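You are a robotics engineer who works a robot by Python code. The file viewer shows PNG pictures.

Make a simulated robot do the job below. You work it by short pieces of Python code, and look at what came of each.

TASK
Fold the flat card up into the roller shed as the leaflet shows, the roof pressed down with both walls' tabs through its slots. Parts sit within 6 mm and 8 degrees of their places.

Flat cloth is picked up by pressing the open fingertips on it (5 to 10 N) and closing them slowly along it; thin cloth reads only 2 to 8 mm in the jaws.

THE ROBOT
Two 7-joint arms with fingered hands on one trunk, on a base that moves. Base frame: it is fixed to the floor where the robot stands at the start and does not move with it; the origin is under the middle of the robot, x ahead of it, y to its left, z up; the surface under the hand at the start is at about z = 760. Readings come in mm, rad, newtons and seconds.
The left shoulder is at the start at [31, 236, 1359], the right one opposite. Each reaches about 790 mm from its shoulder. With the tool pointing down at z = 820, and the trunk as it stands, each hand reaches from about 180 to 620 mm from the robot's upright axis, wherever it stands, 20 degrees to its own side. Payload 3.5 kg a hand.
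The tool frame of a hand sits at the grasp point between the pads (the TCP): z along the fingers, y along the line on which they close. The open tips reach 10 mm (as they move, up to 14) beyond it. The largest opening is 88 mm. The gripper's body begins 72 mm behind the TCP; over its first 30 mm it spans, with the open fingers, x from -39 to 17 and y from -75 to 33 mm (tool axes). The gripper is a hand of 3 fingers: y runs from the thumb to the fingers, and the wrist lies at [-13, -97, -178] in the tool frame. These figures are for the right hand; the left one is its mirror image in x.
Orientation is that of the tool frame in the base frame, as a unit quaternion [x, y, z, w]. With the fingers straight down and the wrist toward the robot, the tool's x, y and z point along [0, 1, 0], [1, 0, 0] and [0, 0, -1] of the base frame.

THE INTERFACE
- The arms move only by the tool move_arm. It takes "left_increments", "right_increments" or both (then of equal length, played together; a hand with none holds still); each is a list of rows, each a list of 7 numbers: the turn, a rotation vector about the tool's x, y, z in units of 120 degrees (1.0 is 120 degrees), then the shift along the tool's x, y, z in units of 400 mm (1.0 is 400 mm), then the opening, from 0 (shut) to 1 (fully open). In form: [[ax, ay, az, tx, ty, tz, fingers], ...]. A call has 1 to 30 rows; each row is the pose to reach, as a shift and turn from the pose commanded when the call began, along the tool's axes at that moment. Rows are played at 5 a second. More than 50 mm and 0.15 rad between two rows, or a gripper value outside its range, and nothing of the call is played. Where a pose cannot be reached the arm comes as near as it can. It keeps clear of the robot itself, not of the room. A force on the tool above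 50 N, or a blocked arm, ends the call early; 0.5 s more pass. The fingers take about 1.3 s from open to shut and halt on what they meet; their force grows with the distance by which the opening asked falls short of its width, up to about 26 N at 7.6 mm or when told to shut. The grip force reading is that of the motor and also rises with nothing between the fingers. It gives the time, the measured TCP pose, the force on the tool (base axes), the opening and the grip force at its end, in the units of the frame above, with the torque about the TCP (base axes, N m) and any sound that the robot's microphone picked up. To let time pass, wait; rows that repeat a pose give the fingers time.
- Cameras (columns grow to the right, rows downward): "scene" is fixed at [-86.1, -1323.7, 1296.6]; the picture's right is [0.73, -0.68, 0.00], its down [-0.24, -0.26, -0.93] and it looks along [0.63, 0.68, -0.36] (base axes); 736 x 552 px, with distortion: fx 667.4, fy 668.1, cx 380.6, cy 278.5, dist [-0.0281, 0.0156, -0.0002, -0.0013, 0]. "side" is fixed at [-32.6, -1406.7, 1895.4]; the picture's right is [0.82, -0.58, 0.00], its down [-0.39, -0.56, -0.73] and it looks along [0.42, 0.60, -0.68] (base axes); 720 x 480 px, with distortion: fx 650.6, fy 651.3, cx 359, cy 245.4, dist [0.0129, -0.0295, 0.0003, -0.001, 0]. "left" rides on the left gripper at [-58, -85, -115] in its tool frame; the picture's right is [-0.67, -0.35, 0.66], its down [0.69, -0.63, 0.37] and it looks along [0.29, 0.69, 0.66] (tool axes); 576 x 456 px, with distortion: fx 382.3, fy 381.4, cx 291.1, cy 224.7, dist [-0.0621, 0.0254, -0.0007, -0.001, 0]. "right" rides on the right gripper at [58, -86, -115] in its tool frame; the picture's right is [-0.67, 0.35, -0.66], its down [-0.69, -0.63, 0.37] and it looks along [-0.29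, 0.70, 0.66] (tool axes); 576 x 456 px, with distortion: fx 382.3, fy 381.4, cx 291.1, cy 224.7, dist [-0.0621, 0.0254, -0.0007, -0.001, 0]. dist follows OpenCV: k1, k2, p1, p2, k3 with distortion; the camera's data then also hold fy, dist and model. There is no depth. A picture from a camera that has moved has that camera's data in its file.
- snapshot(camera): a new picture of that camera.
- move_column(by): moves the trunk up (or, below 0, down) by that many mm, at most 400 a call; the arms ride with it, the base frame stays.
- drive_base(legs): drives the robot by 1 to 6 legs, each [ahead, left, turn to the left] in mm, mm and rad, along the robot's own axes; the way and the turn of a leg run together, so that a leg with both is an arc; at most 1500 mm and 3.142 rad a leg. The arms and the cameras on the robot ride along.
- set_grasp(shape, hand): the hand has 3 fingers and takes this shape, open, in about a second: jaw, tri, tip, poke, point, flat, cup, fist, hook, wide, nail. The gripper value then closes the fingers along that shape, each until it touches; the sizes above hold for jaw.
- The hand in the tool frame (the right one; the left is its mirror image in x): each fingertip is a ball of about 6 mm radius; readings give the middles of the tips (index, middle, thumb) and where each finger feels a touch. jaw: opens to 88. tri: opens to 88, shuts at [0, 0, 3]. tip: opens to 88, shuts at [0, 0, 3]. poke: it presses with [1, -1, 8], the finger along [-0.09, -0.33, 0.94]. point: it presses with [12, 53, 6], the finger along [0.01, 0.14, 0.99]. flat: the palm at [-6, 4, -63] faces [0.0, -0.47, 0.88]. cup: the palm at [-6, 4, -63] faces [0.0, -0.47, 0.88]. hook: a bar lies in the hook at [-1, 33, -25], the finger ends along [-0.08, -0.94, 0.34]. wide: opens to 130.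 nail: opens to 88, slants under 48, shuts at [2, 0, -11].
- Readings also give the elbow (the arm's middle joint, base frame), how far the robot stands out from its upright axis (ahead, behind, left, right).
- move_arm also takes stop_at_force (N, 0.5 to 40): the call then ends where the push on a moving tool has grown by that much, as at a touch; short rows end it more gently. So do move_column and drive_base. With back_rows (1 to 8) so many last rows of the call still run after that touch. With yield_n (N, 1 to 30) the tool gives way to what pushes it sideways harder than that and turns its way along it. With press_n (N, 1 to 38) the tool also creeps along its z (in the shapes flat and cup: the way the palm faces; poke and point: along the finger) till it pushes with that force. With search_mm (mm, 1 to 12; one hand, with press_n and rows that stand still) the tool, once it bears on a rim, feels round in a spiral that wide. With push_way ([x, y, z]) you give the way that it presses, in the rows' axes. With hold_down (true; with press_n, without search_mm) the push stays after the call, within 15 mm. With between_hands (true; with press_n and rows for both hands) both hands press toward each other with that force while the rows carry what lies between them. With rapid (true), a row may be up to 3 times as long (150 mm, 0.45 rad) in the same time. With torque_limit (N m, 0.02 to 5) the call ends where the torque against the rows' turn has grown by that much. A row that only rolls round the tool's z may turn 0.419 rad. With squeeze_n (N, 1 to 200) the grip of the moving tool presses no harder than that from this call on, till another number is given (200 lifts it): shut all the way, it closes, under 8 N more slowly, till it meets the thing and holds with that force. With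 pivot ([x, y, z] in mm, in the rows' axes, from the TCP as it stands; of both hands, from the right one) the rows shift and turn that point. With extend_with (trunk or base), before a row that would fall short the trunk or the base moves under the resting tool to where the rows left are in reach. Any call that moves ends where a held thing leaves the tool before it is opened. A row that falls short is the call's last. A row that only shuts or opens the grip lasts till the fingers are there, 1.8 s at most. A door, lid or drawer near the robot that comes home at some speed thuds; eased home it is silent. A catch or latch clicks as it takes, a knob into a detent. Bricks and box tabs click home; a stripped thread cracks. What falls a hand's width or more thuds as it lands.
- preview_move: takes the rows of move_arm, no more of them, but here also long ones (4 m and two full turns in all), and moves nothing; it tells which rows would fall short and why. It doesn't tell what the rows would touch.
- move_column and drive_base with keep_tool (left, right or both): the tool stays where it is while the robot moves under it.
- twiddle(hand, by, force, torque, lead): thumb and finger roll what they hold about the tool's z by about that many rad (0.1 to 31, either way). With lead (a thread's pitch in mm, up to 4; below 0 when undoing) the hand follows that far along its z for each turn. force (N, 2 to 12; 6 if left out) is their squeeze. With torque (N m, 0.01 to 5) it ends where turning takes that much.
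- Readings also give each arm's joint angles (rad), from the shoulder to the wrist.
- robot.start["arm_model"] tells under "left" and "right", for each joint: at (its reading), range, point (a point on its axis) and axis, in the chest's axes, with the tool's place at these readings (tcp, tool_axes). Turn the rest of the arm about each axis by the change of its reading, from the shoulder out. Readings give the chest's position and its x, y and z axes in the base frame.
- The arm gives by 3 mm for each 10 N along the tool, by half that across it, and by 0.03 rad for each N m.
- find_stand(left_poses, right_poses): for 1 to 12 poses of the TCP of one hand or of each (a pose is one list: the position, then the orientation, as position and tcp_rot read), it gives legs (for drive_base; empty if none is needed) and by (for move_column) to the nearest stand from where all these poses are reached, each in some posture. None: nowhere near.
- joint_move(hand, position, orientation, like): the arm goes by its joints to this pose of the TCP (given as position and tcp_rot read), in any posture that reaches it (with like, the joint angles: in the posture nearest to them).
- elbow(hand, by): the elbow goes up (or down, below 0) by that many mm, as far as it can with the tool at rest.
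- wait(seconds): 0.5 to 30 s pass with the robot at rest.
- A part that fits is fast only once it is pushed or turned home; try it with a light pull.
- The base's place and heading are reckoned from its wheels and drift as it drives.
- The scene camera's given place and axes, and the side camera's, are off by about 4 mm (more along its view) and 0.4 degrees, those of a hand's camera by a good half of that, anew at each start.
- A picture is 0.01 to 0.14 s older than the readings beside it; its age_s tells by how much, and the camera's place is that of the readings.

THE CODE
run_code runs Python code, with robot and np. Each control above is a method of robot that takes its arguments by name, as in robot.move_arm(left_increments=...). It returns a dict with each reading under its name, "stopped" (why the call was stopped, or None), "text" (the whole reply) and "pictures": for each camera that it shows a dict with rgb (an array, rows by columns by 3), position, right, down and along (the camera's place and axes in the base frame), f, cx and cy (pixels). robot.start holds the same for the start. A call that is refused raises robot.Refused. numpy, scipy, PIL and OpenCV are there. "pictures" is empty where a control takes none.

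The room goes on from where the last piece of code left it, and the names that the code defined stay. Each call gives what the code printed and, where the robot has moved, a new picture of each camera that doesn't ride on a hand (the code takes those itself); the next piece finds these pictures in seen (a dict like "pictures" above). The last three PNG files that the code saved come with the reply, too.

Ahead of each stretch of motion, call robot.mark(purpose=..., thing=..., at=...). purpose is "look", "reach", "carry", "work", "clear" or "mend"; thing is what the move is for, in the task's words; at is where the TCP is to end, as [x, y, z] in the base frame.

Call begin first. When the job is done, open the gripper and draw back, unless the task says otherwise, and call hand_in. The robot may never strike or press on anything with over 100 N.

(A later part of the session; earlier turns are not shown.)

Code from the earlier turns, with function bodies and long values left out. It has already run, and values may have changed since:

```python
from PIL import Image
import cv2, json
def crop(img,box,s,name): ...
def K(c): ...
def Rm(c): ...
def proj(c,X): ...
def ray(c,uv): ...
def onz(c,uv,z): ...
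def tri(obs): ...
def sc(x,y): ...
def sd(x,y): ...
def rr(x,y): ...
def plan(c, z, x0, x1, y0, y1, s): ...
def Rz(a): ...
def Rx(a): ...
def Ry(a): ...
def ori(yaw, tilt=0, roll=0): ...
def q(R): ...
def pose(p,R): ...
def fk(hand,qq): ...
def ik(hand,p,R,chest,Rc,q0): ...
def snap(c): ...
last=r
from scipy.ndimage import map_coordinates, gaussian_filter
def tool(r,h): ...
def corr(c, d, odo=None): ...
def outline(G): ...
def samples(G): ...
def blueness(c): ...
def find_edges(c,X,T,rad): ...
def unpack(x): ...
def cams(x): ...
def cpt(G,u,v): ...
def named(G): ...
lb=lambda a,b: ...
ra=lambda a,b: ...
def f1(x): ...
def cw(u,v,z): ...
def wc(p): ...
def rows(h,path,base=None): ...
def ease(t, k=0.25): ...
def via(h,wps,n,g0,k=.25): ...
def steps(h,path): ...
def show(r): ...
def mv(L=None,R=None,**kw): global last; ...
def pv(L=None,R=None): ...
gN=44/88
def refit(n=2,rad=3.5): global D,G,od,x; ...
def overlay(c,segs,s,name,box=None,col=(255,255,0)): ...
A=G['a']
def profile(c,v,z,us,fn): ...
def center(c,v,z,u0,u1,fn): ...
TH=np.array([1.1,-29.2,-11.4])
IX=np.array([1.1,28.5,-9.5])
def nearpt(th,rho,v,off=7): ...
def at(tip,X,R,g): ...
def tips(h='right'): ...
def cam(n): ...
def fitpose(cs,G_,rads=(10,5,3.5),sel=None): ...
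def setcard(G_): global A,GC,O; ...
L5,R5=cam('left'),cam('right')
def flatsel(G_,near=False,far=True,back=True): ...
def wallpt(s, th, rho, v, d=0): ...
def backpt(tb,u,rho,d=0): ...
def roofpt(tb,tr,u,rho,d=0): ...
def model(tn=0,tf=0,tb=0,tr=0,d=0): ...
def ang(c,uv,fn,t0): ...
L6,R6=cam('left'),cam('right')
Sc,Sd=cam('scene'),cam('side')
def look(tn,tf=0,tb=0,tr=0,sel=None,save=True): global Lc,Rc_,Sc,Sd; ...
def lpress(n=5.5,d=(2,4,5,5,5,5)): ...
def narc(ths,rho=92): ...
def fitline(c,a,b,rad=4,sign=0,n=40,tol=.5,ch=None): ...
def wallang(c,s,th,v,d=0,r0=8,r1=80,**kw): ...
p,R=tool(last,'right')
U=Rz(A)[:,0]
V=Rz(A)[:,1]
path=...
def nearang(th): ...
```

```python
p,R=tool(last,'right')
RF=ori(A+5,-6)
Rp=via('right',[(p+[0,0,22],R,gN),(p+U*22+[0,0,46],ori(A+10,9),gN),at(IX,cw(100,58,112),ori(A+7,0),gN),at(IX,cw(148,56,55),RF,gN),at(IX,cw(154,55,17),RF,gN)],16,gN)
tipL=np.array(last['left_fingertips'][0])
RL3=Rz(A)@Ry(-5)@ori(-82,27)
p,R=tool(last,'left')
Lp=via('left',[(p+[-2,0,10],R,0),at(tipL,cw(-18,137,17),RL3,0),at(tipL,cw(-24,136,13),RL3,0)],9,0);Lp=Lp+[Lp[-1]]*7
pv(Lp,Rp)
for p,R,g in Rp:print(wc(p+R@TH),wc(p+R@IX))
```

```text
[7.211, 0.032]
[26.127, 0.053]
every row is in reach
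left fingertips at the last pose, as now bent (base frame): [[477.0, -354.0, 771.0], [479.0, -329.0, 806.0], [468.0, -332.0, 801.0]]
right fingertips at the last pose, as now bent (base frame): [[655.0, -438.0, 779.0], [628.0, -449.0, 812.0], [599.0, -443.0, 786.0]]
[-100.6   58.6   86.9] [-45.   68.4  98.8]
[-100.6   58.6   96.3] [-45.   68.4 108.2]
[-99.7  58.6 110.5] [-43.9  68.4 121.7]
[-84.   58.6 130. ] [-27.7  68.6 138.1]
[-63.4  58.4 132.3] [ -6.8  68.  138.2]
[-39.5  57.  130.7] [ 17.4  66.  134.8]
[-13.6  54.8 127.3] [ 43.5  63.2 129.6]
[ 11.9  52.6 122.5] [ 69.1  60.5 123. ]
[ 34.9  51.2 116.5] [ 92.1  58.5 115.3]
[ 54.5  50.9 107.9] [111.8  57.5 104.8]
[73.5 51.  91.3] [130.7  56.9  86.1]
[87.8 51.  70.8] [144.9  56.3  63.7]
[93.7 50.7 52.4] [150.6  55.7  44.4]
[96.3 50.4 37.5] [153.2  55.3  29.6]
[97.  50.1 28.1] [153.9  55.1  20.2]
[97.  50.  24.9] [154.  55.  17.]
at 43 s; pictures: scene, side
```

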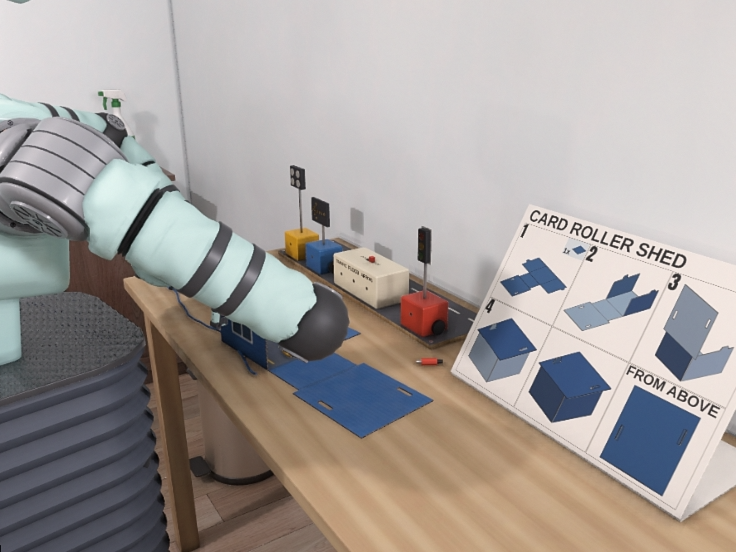

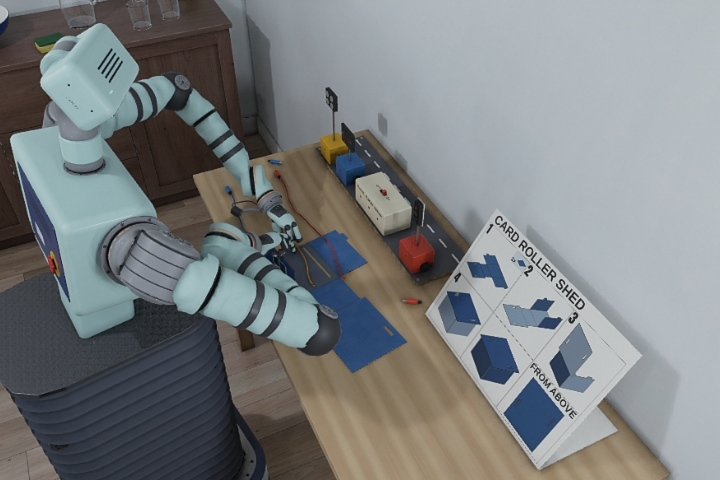

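```python
robot.mark(purpose="reach",thing="far wall of the card",at=Rp[-1][0].tolist())
mv(Lp,Rp)
print(tips(),tips('left'))
robot.mark(purpose="work",thing="floor of the card (hold it down)",at=(cw(-24,136,7)-RL3@tipL).tolist())
lpress(6.5,(3,5,6,6,6))
look(91,sel=flatsel(GC));print(tips(),tips('left'))
nearang(91)
```

```text
t 47.1 stopped None
left card [-26.3 140.3  14.2] F [-0.3, 0.8, 0.2] T [-0.02, 0.02, 0.0] w 0.0 0.0 [[-2.1, -0.3, 2.1], [6.8, -1.9, -39.2], [-5.2, -3.7, -34.4]] elbow [372.3, 24.1, 1074.2]
right card [125.5  51.3  13. ] F [-0.4, -0.2, -0.1] T [0.0, -0.01, 0.0] w 44.3 0.0 [[1.1, 28.5, -9.5], [-8.1, -3.1, -40.1], [-1.0, -29.7, -10.4]] elbow [384.6, -693.3, 999.1]
left_joint angles: [1.208, 0.906, -1.765, 1.766, 0.639, 0.262, 0.216]
right_joint angles: [1.066, 0.506, -1.096, 1.435, 0.969, -1.422, 1.497]
left joints allow a turn about the tool's z of: [2.793, -1.745]
right joints allow a turn about the tool's z of: [1.396, -1.745]
[array([154.6,  55.1,  19.7]), array([127.1,  43.3,  53.2]), array([97.2, 47.7, 26.3])] [array([-28.1, 139.4,  12.1]), array([-25. , 160.7,  48.5]), array([-36.4, 158.4,  42.4])]
t 48.5 stopped None
left card [-24.5 142.6   8.7] F [-1.3, 2.3, 8.6] T [-0.07, 0.01, 0.0] w 0.0 0.0 [[-2.2, 1.5, 3.1], [6.8, -1.9, -39.2], [-5.2, -3.7, -34.4]] elbow [369.2, 19.8, 1066.5]
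right card [125.2  51.6  12.8] F [-1.0, -0.3, 0.1] T [0.01, 0.02, 0.05] w 44.3 0.1 [[1.1, 28.5, -9.5], [-8.1, -3.1, -40.1], [-1.0, -29.7, -10.4]] elbow [383.4, -692.5, 999.7]
left_mean force: [-1.07, 1.96, 8.74]
left_still pressing with: 6.5
left_touch: [[-3.5, 3.4, 9.0], -, -]
left_joint angles: [1.199, 0.897, -1.766, 1.749, 0.628, 0.276, 0.211]
right_mean force: [0.01, -0.16, 0.18]
right_joint angles: [1.066, 0.504, -1.096, 1.431, 0.969, -1.419, 1.494]
left joints allow a turn about the tool's z of: [2.793, -1.745]
[179, 128] [501.01, -490.1, -0.28] 0.07
[174, 129] [501.0, -490.13, -0.28] 0.03
[174, 128, 30, 32] [500.71, -490.33, -0.18] 0.09
[175, 126, 29, 31] [500.73, -490.32, -0.19] 0.04
[array([155.2,  54.8,  19.5]), array([127.7,  43.1,  53. ]), array([97.8, 47.6, 26.1])] [array([-24.7, 139.8,   6.5]), array([-21.7, 163.3,  42.9]), array([-33.1, 161.1,  36.8])]
left front 1 (np.float64(91.28), np.float64(-60.44), 23, 40)
left front -1 (np.float64(91.23), np.float64(-58.86), 31, 40)
left back (np.float64(91.66), np.float64(-61.25), 40, 40)
at 49 s; pictures: scene, side, l.png, r.png
```

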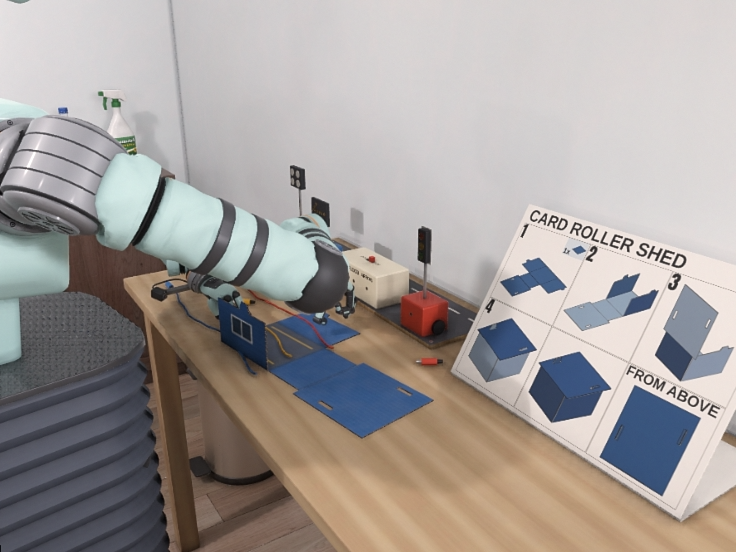

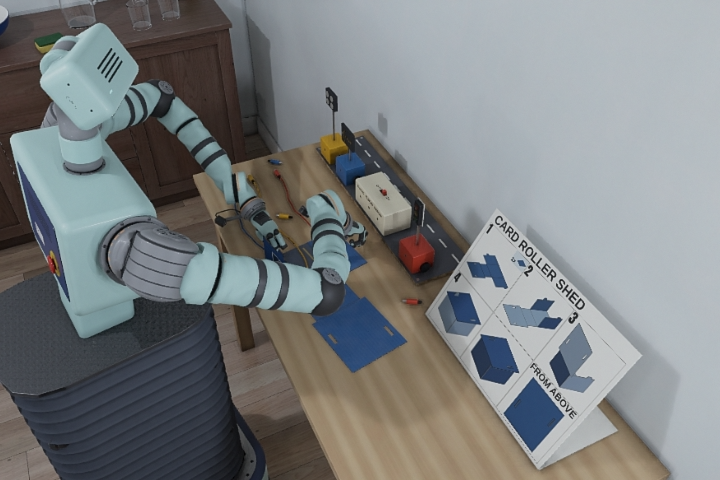

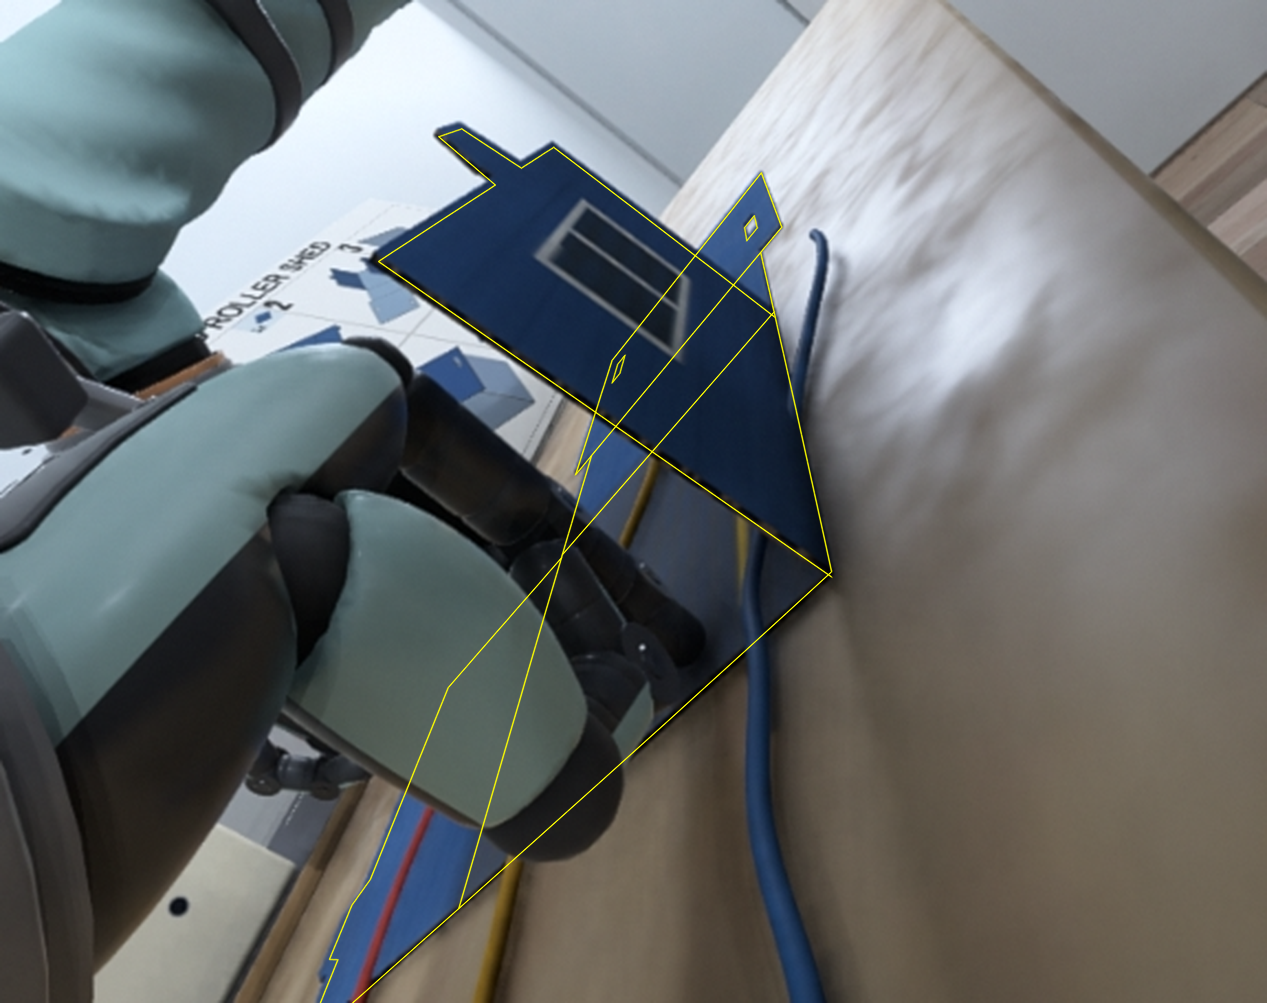

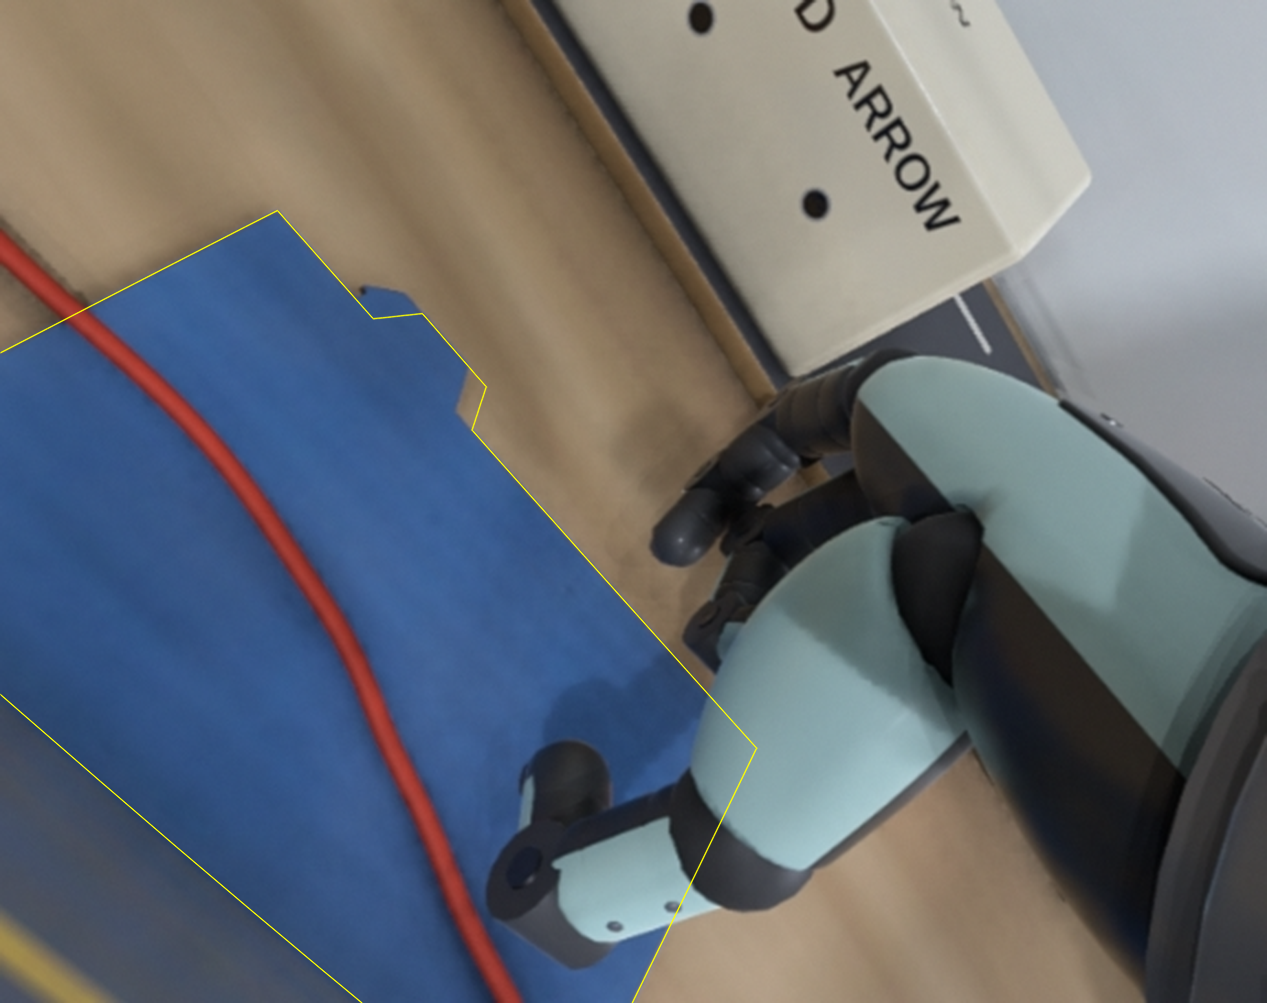

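```python
GC['ft']=116
p,R=tool(last,'right');U=Rz(A)[:,0];V=Rz(A)[:,1]
path=[(p+U*du+[0,0,dz],R,gN) for du,dz in((0,-4),(-.5,-7),(-1,-8.5),(-1.5,-8.5),(-2,-8.5),(-3,-8.5),(-4.5,-8.5),(-6,-8.5),(-7.5,-8.5),(-9,-8.5),(-10,-8.5),(-11,-8.5),(-11,-8.5),(-11,-8.5))]
robot.mark(purpose="work",thing="far wall (get a nail under its edge)",at=(path[-1][0]-[0,0,2]).tolist())
mv(R=path,press_n=2.5,push_way=(R.T@[0,0,-1.]).tolist())
look(91,sel=flatsel(GC));print(tips(),tips('left'))
crop(Rc_['rgb'],(250,190,350,290),10,'a.png')
```

```text
t 51.8 stopped None
left card [-24.6 139.    9. ] F [-2.8, 0.5, 8.1] T [0.0, 0.04, -0.01] w 0.0 0.0 [[-2.3, -1.4, 2.4], [6.8, -1.9, -39.2], [-5.2, -3.7, -34.4]] elbow [369.2, 19.8, 1066.5]
right card [115.8  49.8  -1.5] F [4.9, -0.8, 2.8] T [0.02, -0.06, -0.05] w 45.8 0.0 [[-0.1, 28.9, -11.2], [-8.1, -3.1, -40.1], [-1.0, -29.7, -10.4]] elbow [380.3, -697.7, 992.0]
left_mean force: [-1.62, 0.16, 7.69]
left_still pressing with: 6.5
left_touch: [[-4.1, 1.1, 7.8], -, -]
left_joint angles: [1.199, 0.895, -1.765, 1.749, 0.63, 0.274, 0.213]
right_mean force: [5.28, -0.91, 2.63]
right_touch: [[-1.0, 27.2, -6.0], -, -]
right_joint angles: [1.033, 0.504, -1.107, 1.449, 0.927, -1.41, 1.517]
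right joints allow a turn about the tool's z of: [1.396, -1.745]
[167, 126] [497.4, -490.73, -1.18] 0.08
[165, 120] [497.44, -490.61, -1.19] 0.03
[165, 120, 30, 27] [497.23, -491.34, -1.15] 0.09
[165, 120, 30, 28] [497.23, -491.37, -1.14] 0.06
[array([148.1,  55.7,   6.9]), array([120. ,  44.8,  38.7]), array([90.1, 49. , 11.7])] [array([-25.5, 139.5,   6.1]), array([-22.3, 160.2,  43.2]), array([-33.7, 157.8,  37.2])]
at 52 s; pictures: scene, side, l.png, r.png, a.png
```

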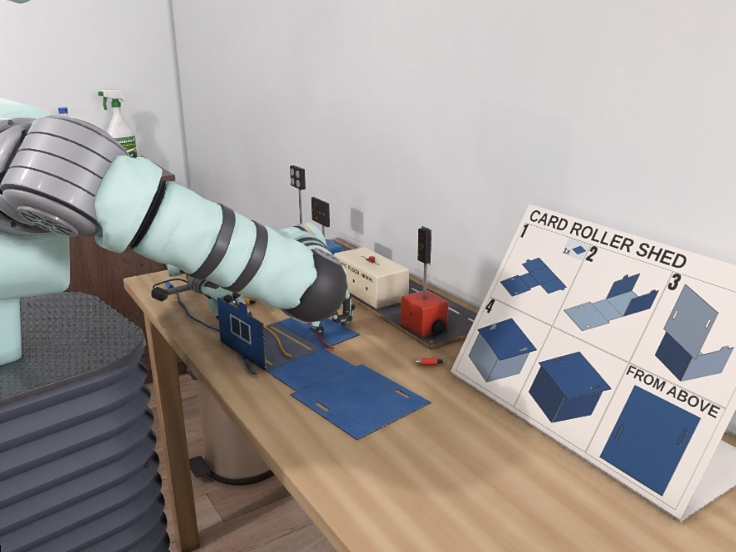

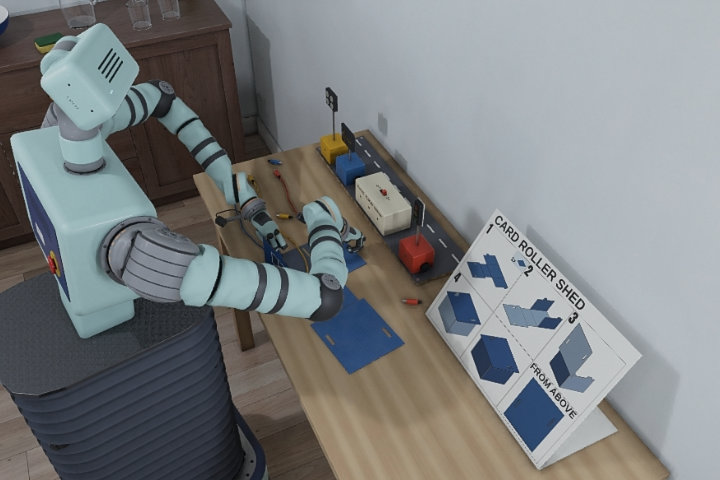

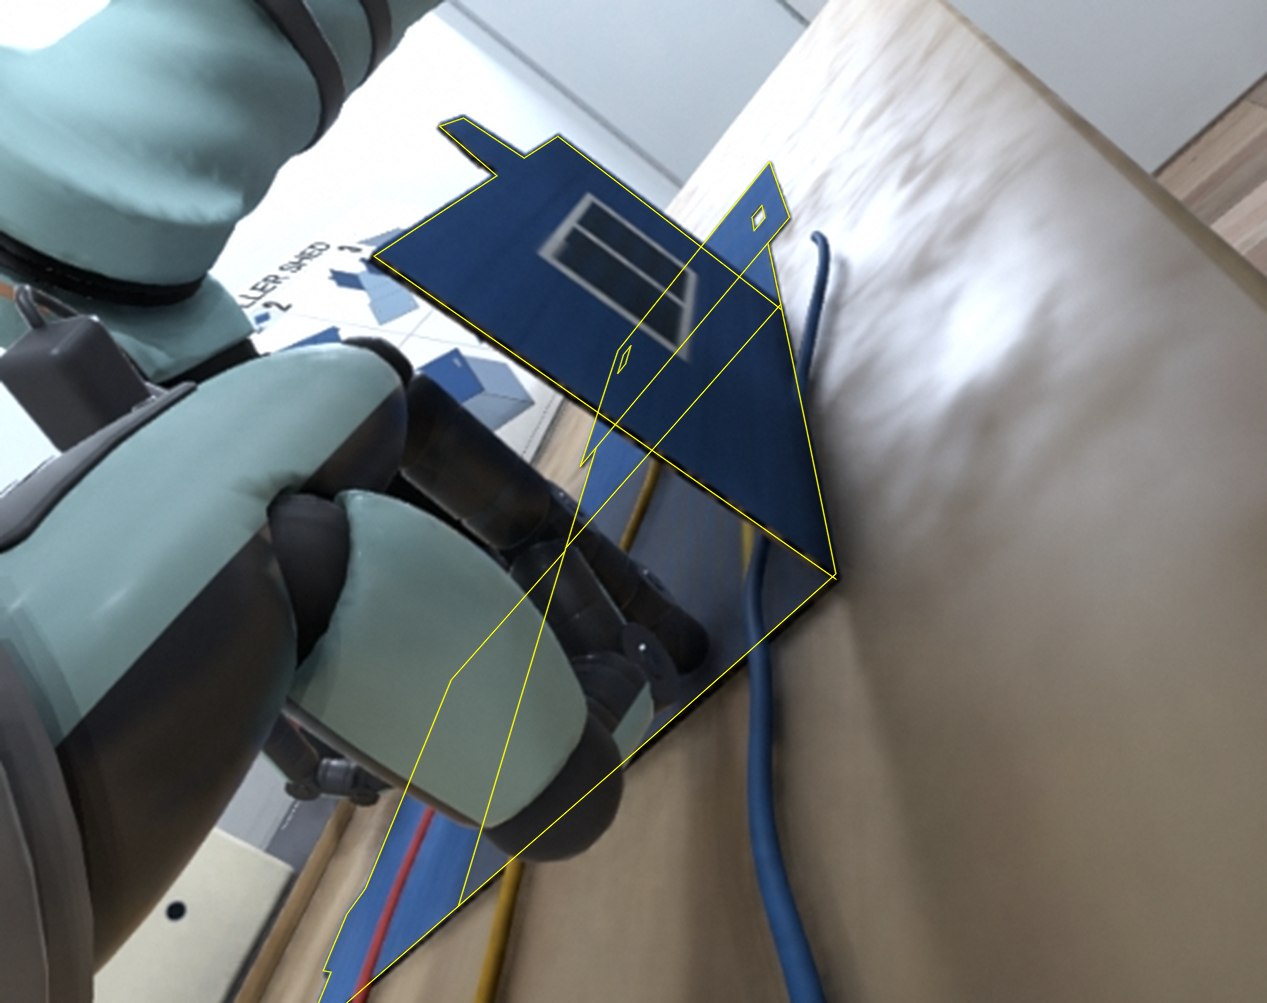

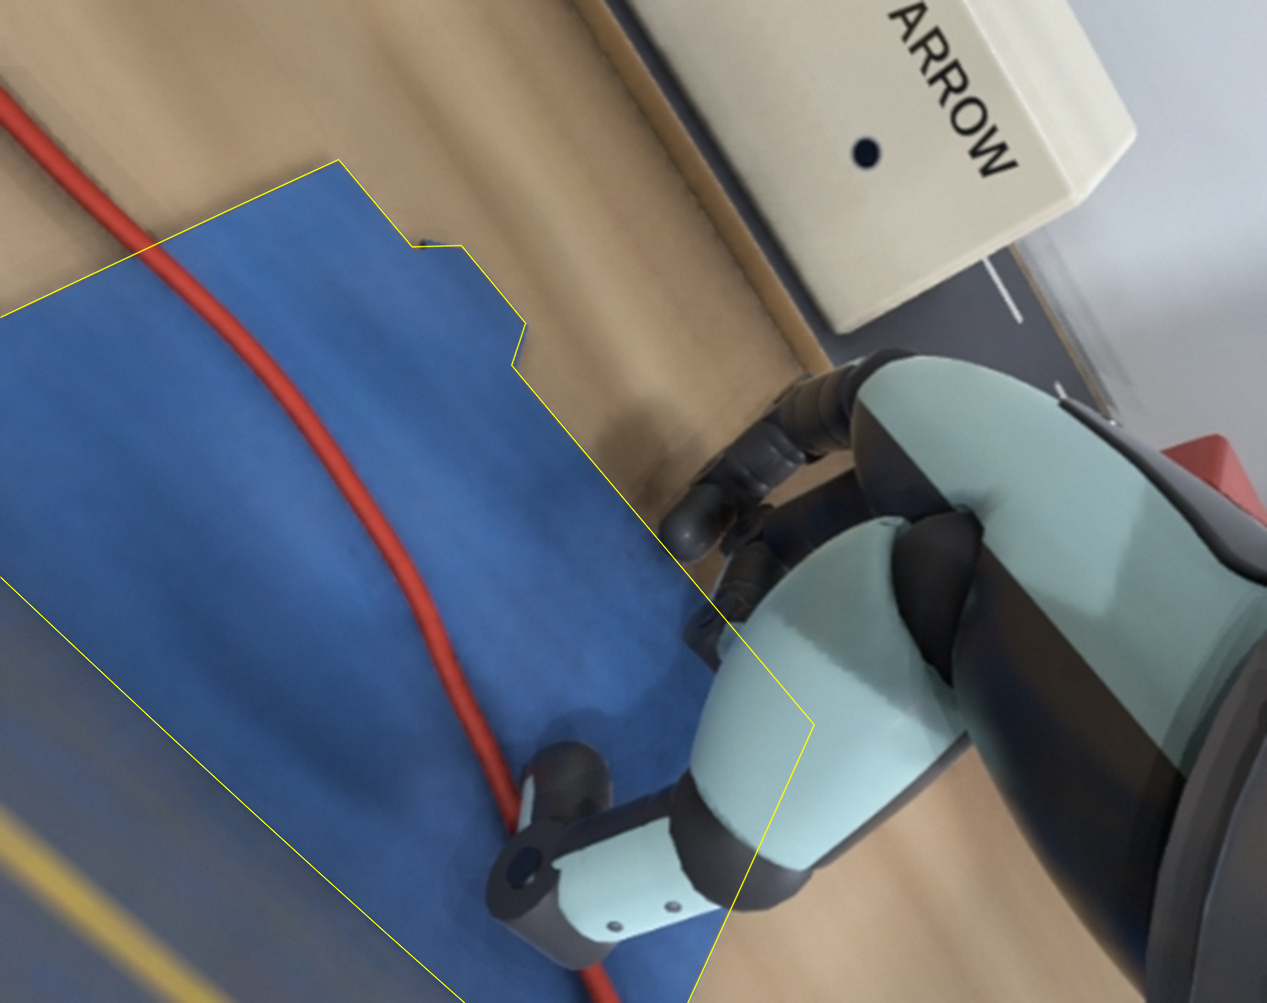

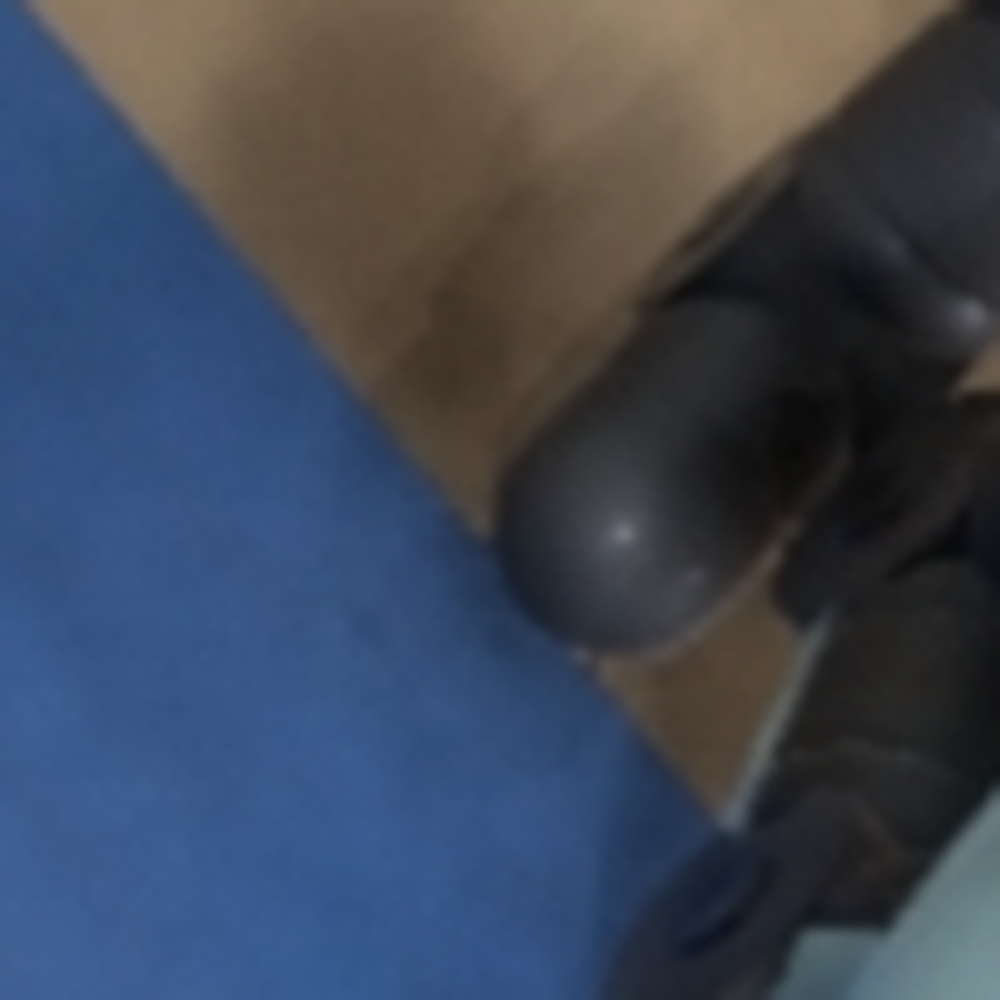

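```python
p,R=tool(last,'right');U=Rz(A)[:,0];V=Rz(A)[:,1]
path=[]
for th in (1.5,3,5,7.5,10,13,16,19,22,24,24):
    t=np.radians(th);path.append((p-U*(85*(1-np.cos(t))+min(.6,th/6))+[0,0,85*np.sin(t)],R,gN))
robot.mark(purpose="work",thing="far wall (fold it up)",at=path[-1][0].tolist())
mv(R=path)
look(91,22,sel=flatsel(GC,far=False));print(tips(),tips('left'))
crop(Sc['rgb'],(270,280,380,370),9,'a.png')
```

```text
t 55.1 stopped None
left card [-22.8 140.9   7.7] F [-1.6, 3.2, 5.9] T [0.0, 0.0, -0.01] w 0.0 0.0 [[-1.9, 2.4, 2.4], [6.8, -1.9, -39.2], [-5.2, -3.7, -34.4]] elbow [370.4, 22.8, 1064.3]
right card [108.7  52.4  32.7] F [-0.1, 0.5, 0.0] T [0.01, 0.0, -0.02] w 44.4 0.0 [[0.9, 28.4, -11.0], [-8.1, -3.1, -40.1], [-1.0, -29.7, -10.4]] elbow [381.5, -709.3, 997.7]
left_still pressing with: 6.5
left_touch: [[-1.8, 2.0, 7.2], -, -]
left_joint angles: [1.197, 0.895, -1.765, 1.745, 0.628, 0.274, 0.211]
right_joint angles: [1.049, 0.548, -1.072, 1.569, 1.005, -1.531, 1.569]
right joints allow a turn about the tool's z of: [1.745, -1.92]
[132, 100] [491.62, -492.3, -3.22] 0.09
[140, 100] [491.92, -491.77, -3.28] 0.03
[141, 101, 11, 0] [491.99, -491.78, -3.3] 0.02
[141, 101, 11, 0] [491.99, -491.77, -3.3] 0.02
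[array([140.8,  62.2,  40.9]), array([113.9,  49.3,  72.9]), array([83.8, 52.2, 46. ])] [array([-24.1, 137.2,   6.6]), array([-22.7, 161.1,  41.9]), array([-33.9, 158.3,  35.9])]
at 55 s; pictures: scene, side, l.png, r.png, a.png
```

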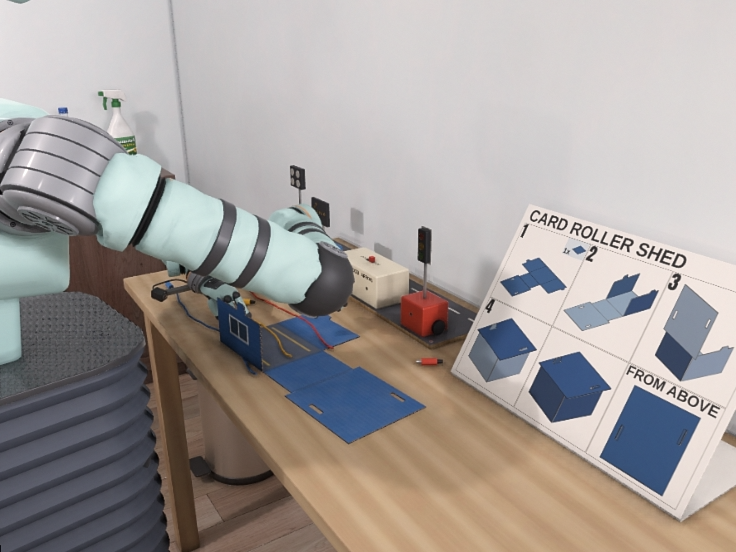

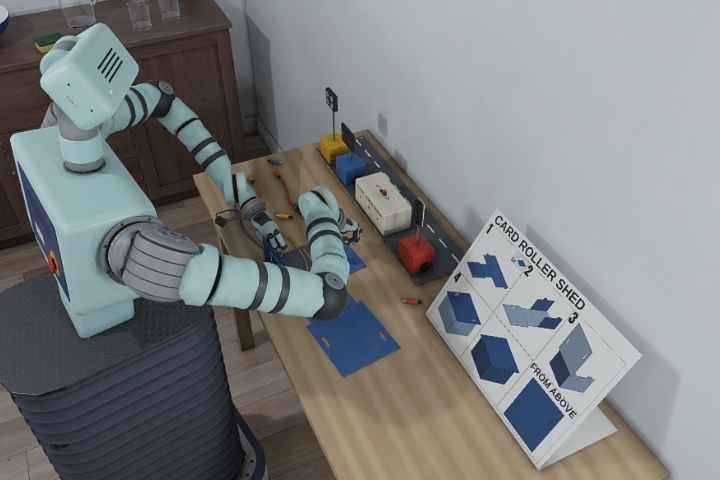

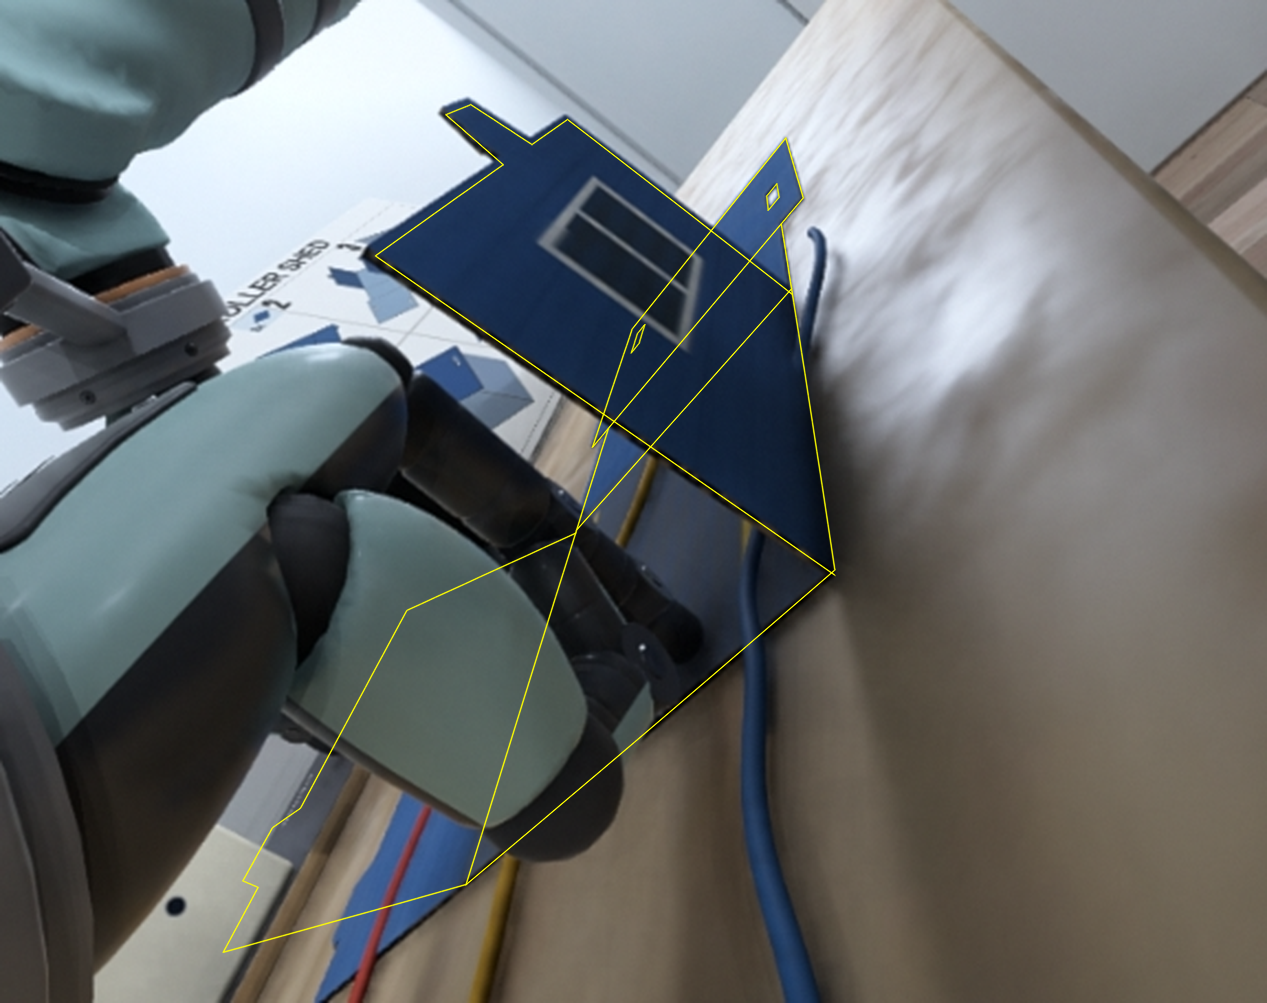

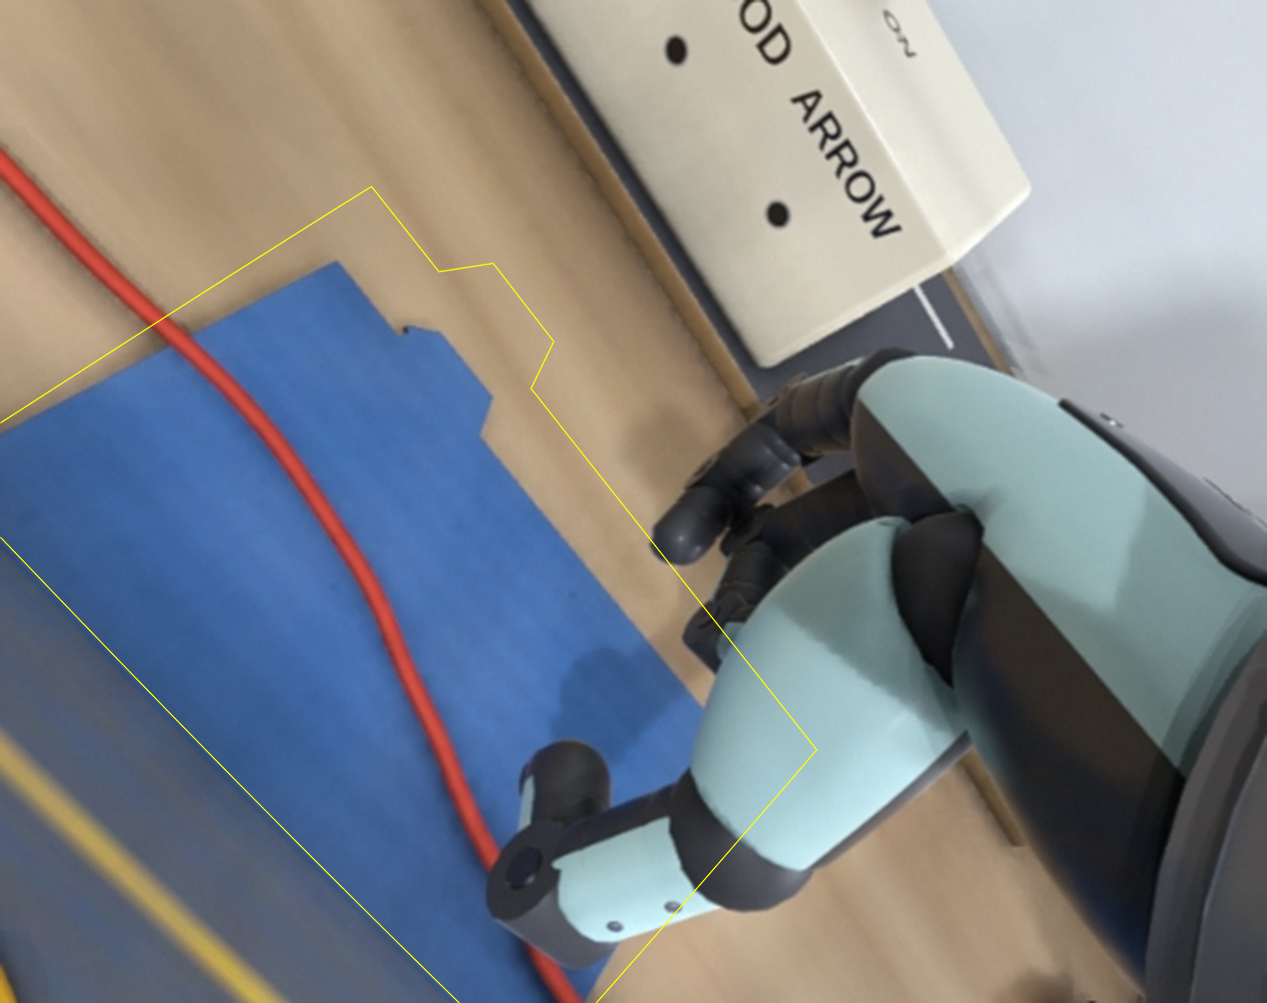

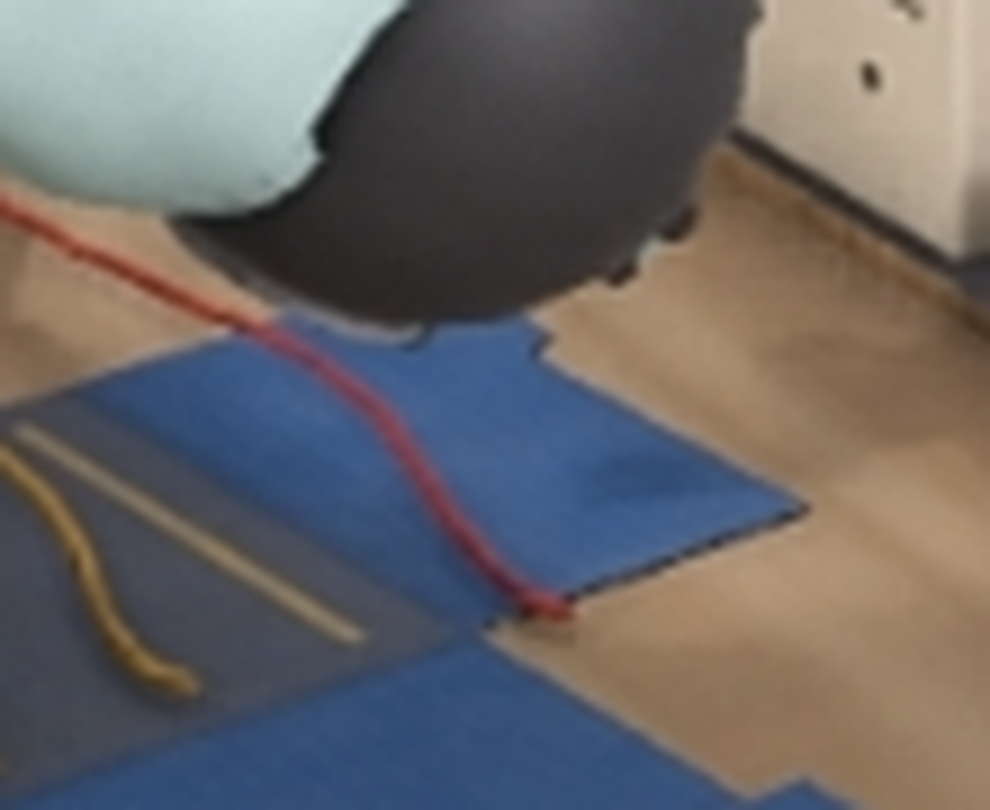

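```python
print(ang(Rc_,np.array((338,261))/2.2-.5,lambda t:wallpt(1,t,GC['H'],GC['L']),2),ang(Sc,np.array((270+809/9,280+509/9))-.5,lambda t:wallpt(1,t,GC['H'],GC['g']),2))
def gam(img,g=.55): return (255*(img/255.)**g).astype(np.uint8)
crop(gam(L6['rgb']),(130,25,220,85),14,'a.png')
crop(gam(L5['rgb']),(330,0,430,45),13,'b.png')
overlay(Rc_,model(91,0),2.2,'r.png')
```

```text
(np.float64(-0.0), array([-0.7, -0.5])) (np.float64(-0.1), array([ 0.5, -0. ]))
at 55 s; pictures: a.png, b.png, r.png
```

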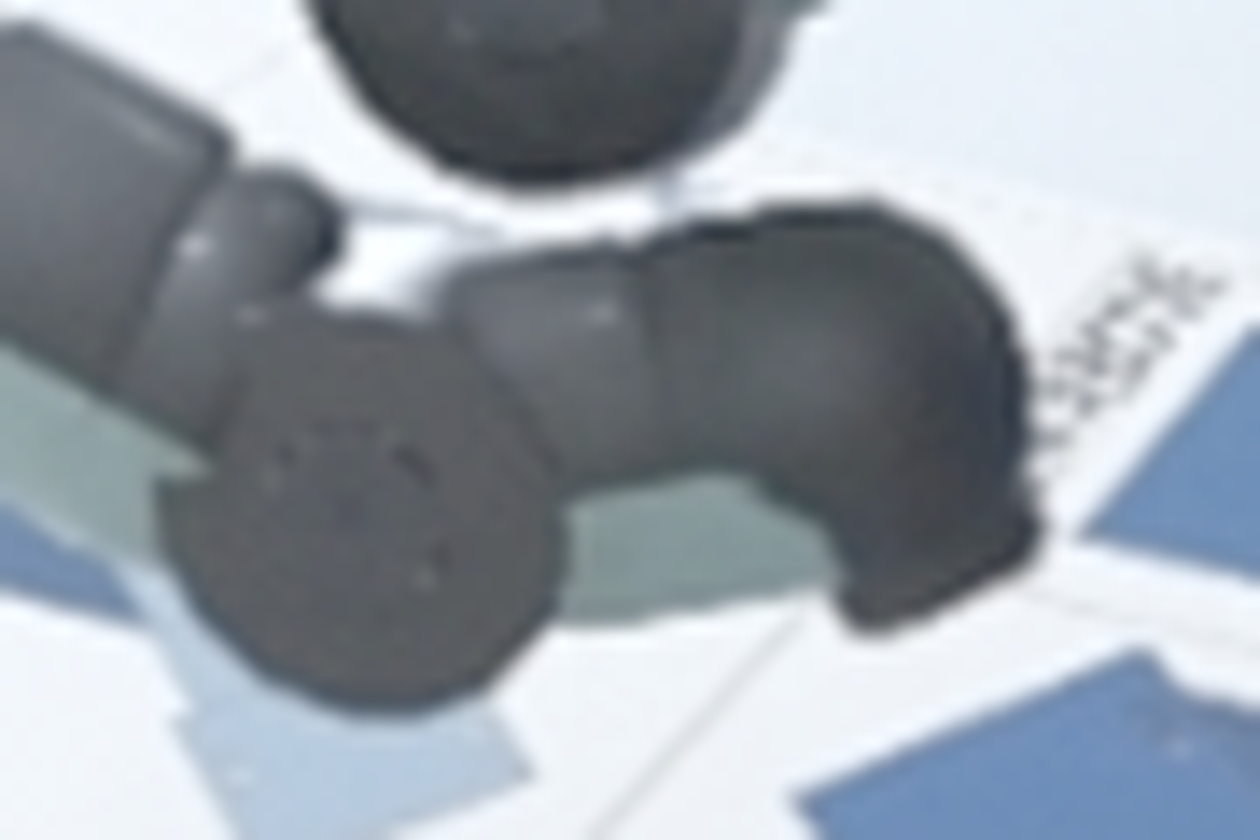

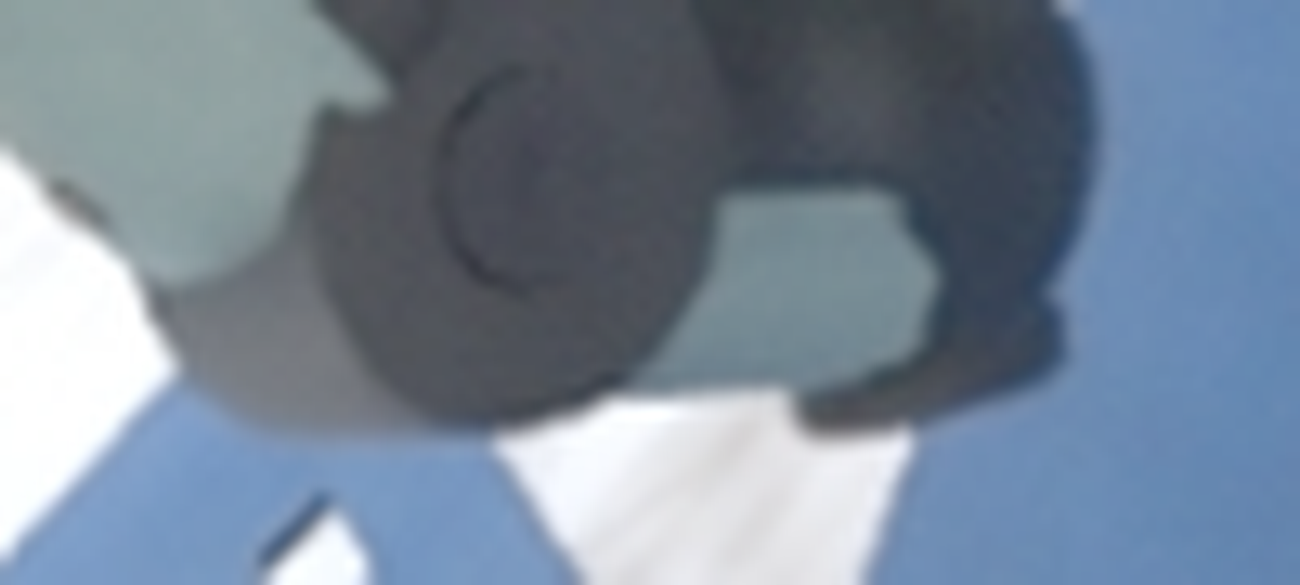

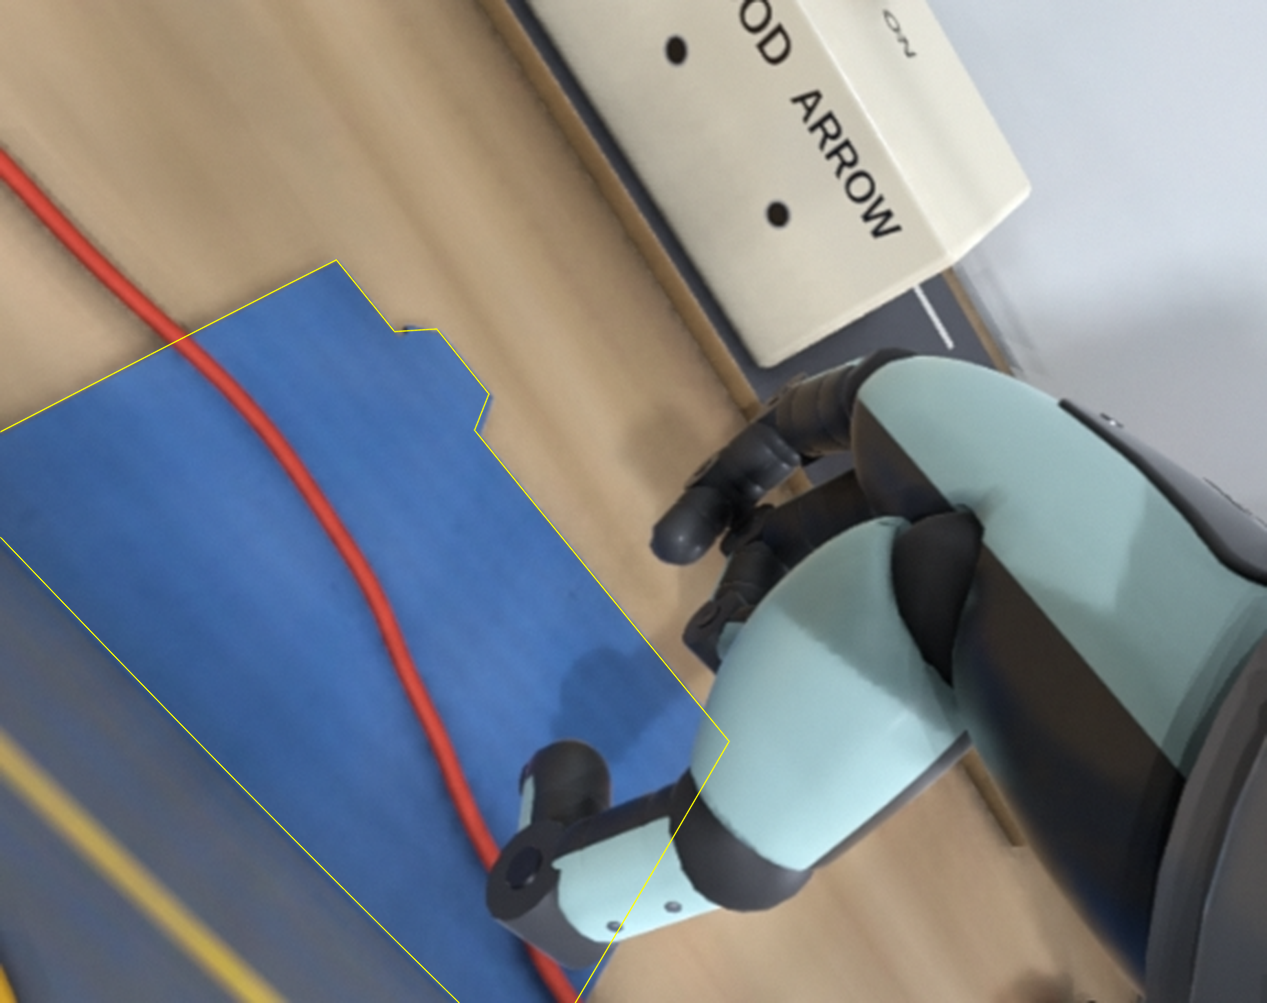

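```python
# tool pose of the right hand when L6 was taken
pw=np.array([475.,-411,859])
Rw=Rm(R6).T@np.array([[-0.67,0.35,-0.66],[-0.69,-0.63,0.37],[-0.29,0.70,0.66]]);u_,s_,v_=np.linalg.svd(Rw);Rw=u_@v_
def bp(uv):
    d=Rw.T@ray(L6,np.array([130+uv[0]/14-.5,25+uv[1]/14-.5]))[0];c0=Rw.T@(L6['position']-pw);return (c0+d*(0-c0[0])/d[0])[1:],d
c0,d=bp((850,385));print(d,c0)
for n,uv in dict(front_low=(1040,545),front_up=(1025,480),rear=(865,630),ballfront=(1030,385),balltop=(850,205),dip=(360,500)).items(): print(n,bp(uv)[0]-c0)
ys=np.arange(-15,30,.04);zs=np.arange(-22,14,.04);Y,Z=np.meshgrid(ys,zs)
X=pw+np.c_[np.zeros(Y.size),Y.ravel()+c0[0],Z.ravel()+c0[1]]@Rw.T
uv=proj(L6,X).reshape(Y.shape+(2,)).astype(np.float32);im=cv2.remap(gam(L6['rgb']),uv[...,0],uv[...,1],cv2.INTER_CUBIC)
for k in range(-10,30,5):cv2.line(im,(int((k+15)/.04),0),(int((k+15)/.04),900),(255,255,0),1)
for k in range(-20,14,5):cv2.line(im,(0,int((k+22)/.04)),(1125,int((k+22)/.04)),(255,255,0),1)
Image.fromarray(im).save('a.png')
```

```text
[-1.   0.1 -0. ] [-2.1  0.8]
front_low [-1.3  6.9]
front_up [-2.3  5.2]
rear [4.5 5.4]
ballfront [-4.2  3.3]
balltop [-3.5 -3.7]
dip [13.6 -6.7]
at 55 s; pictures: a.png
```

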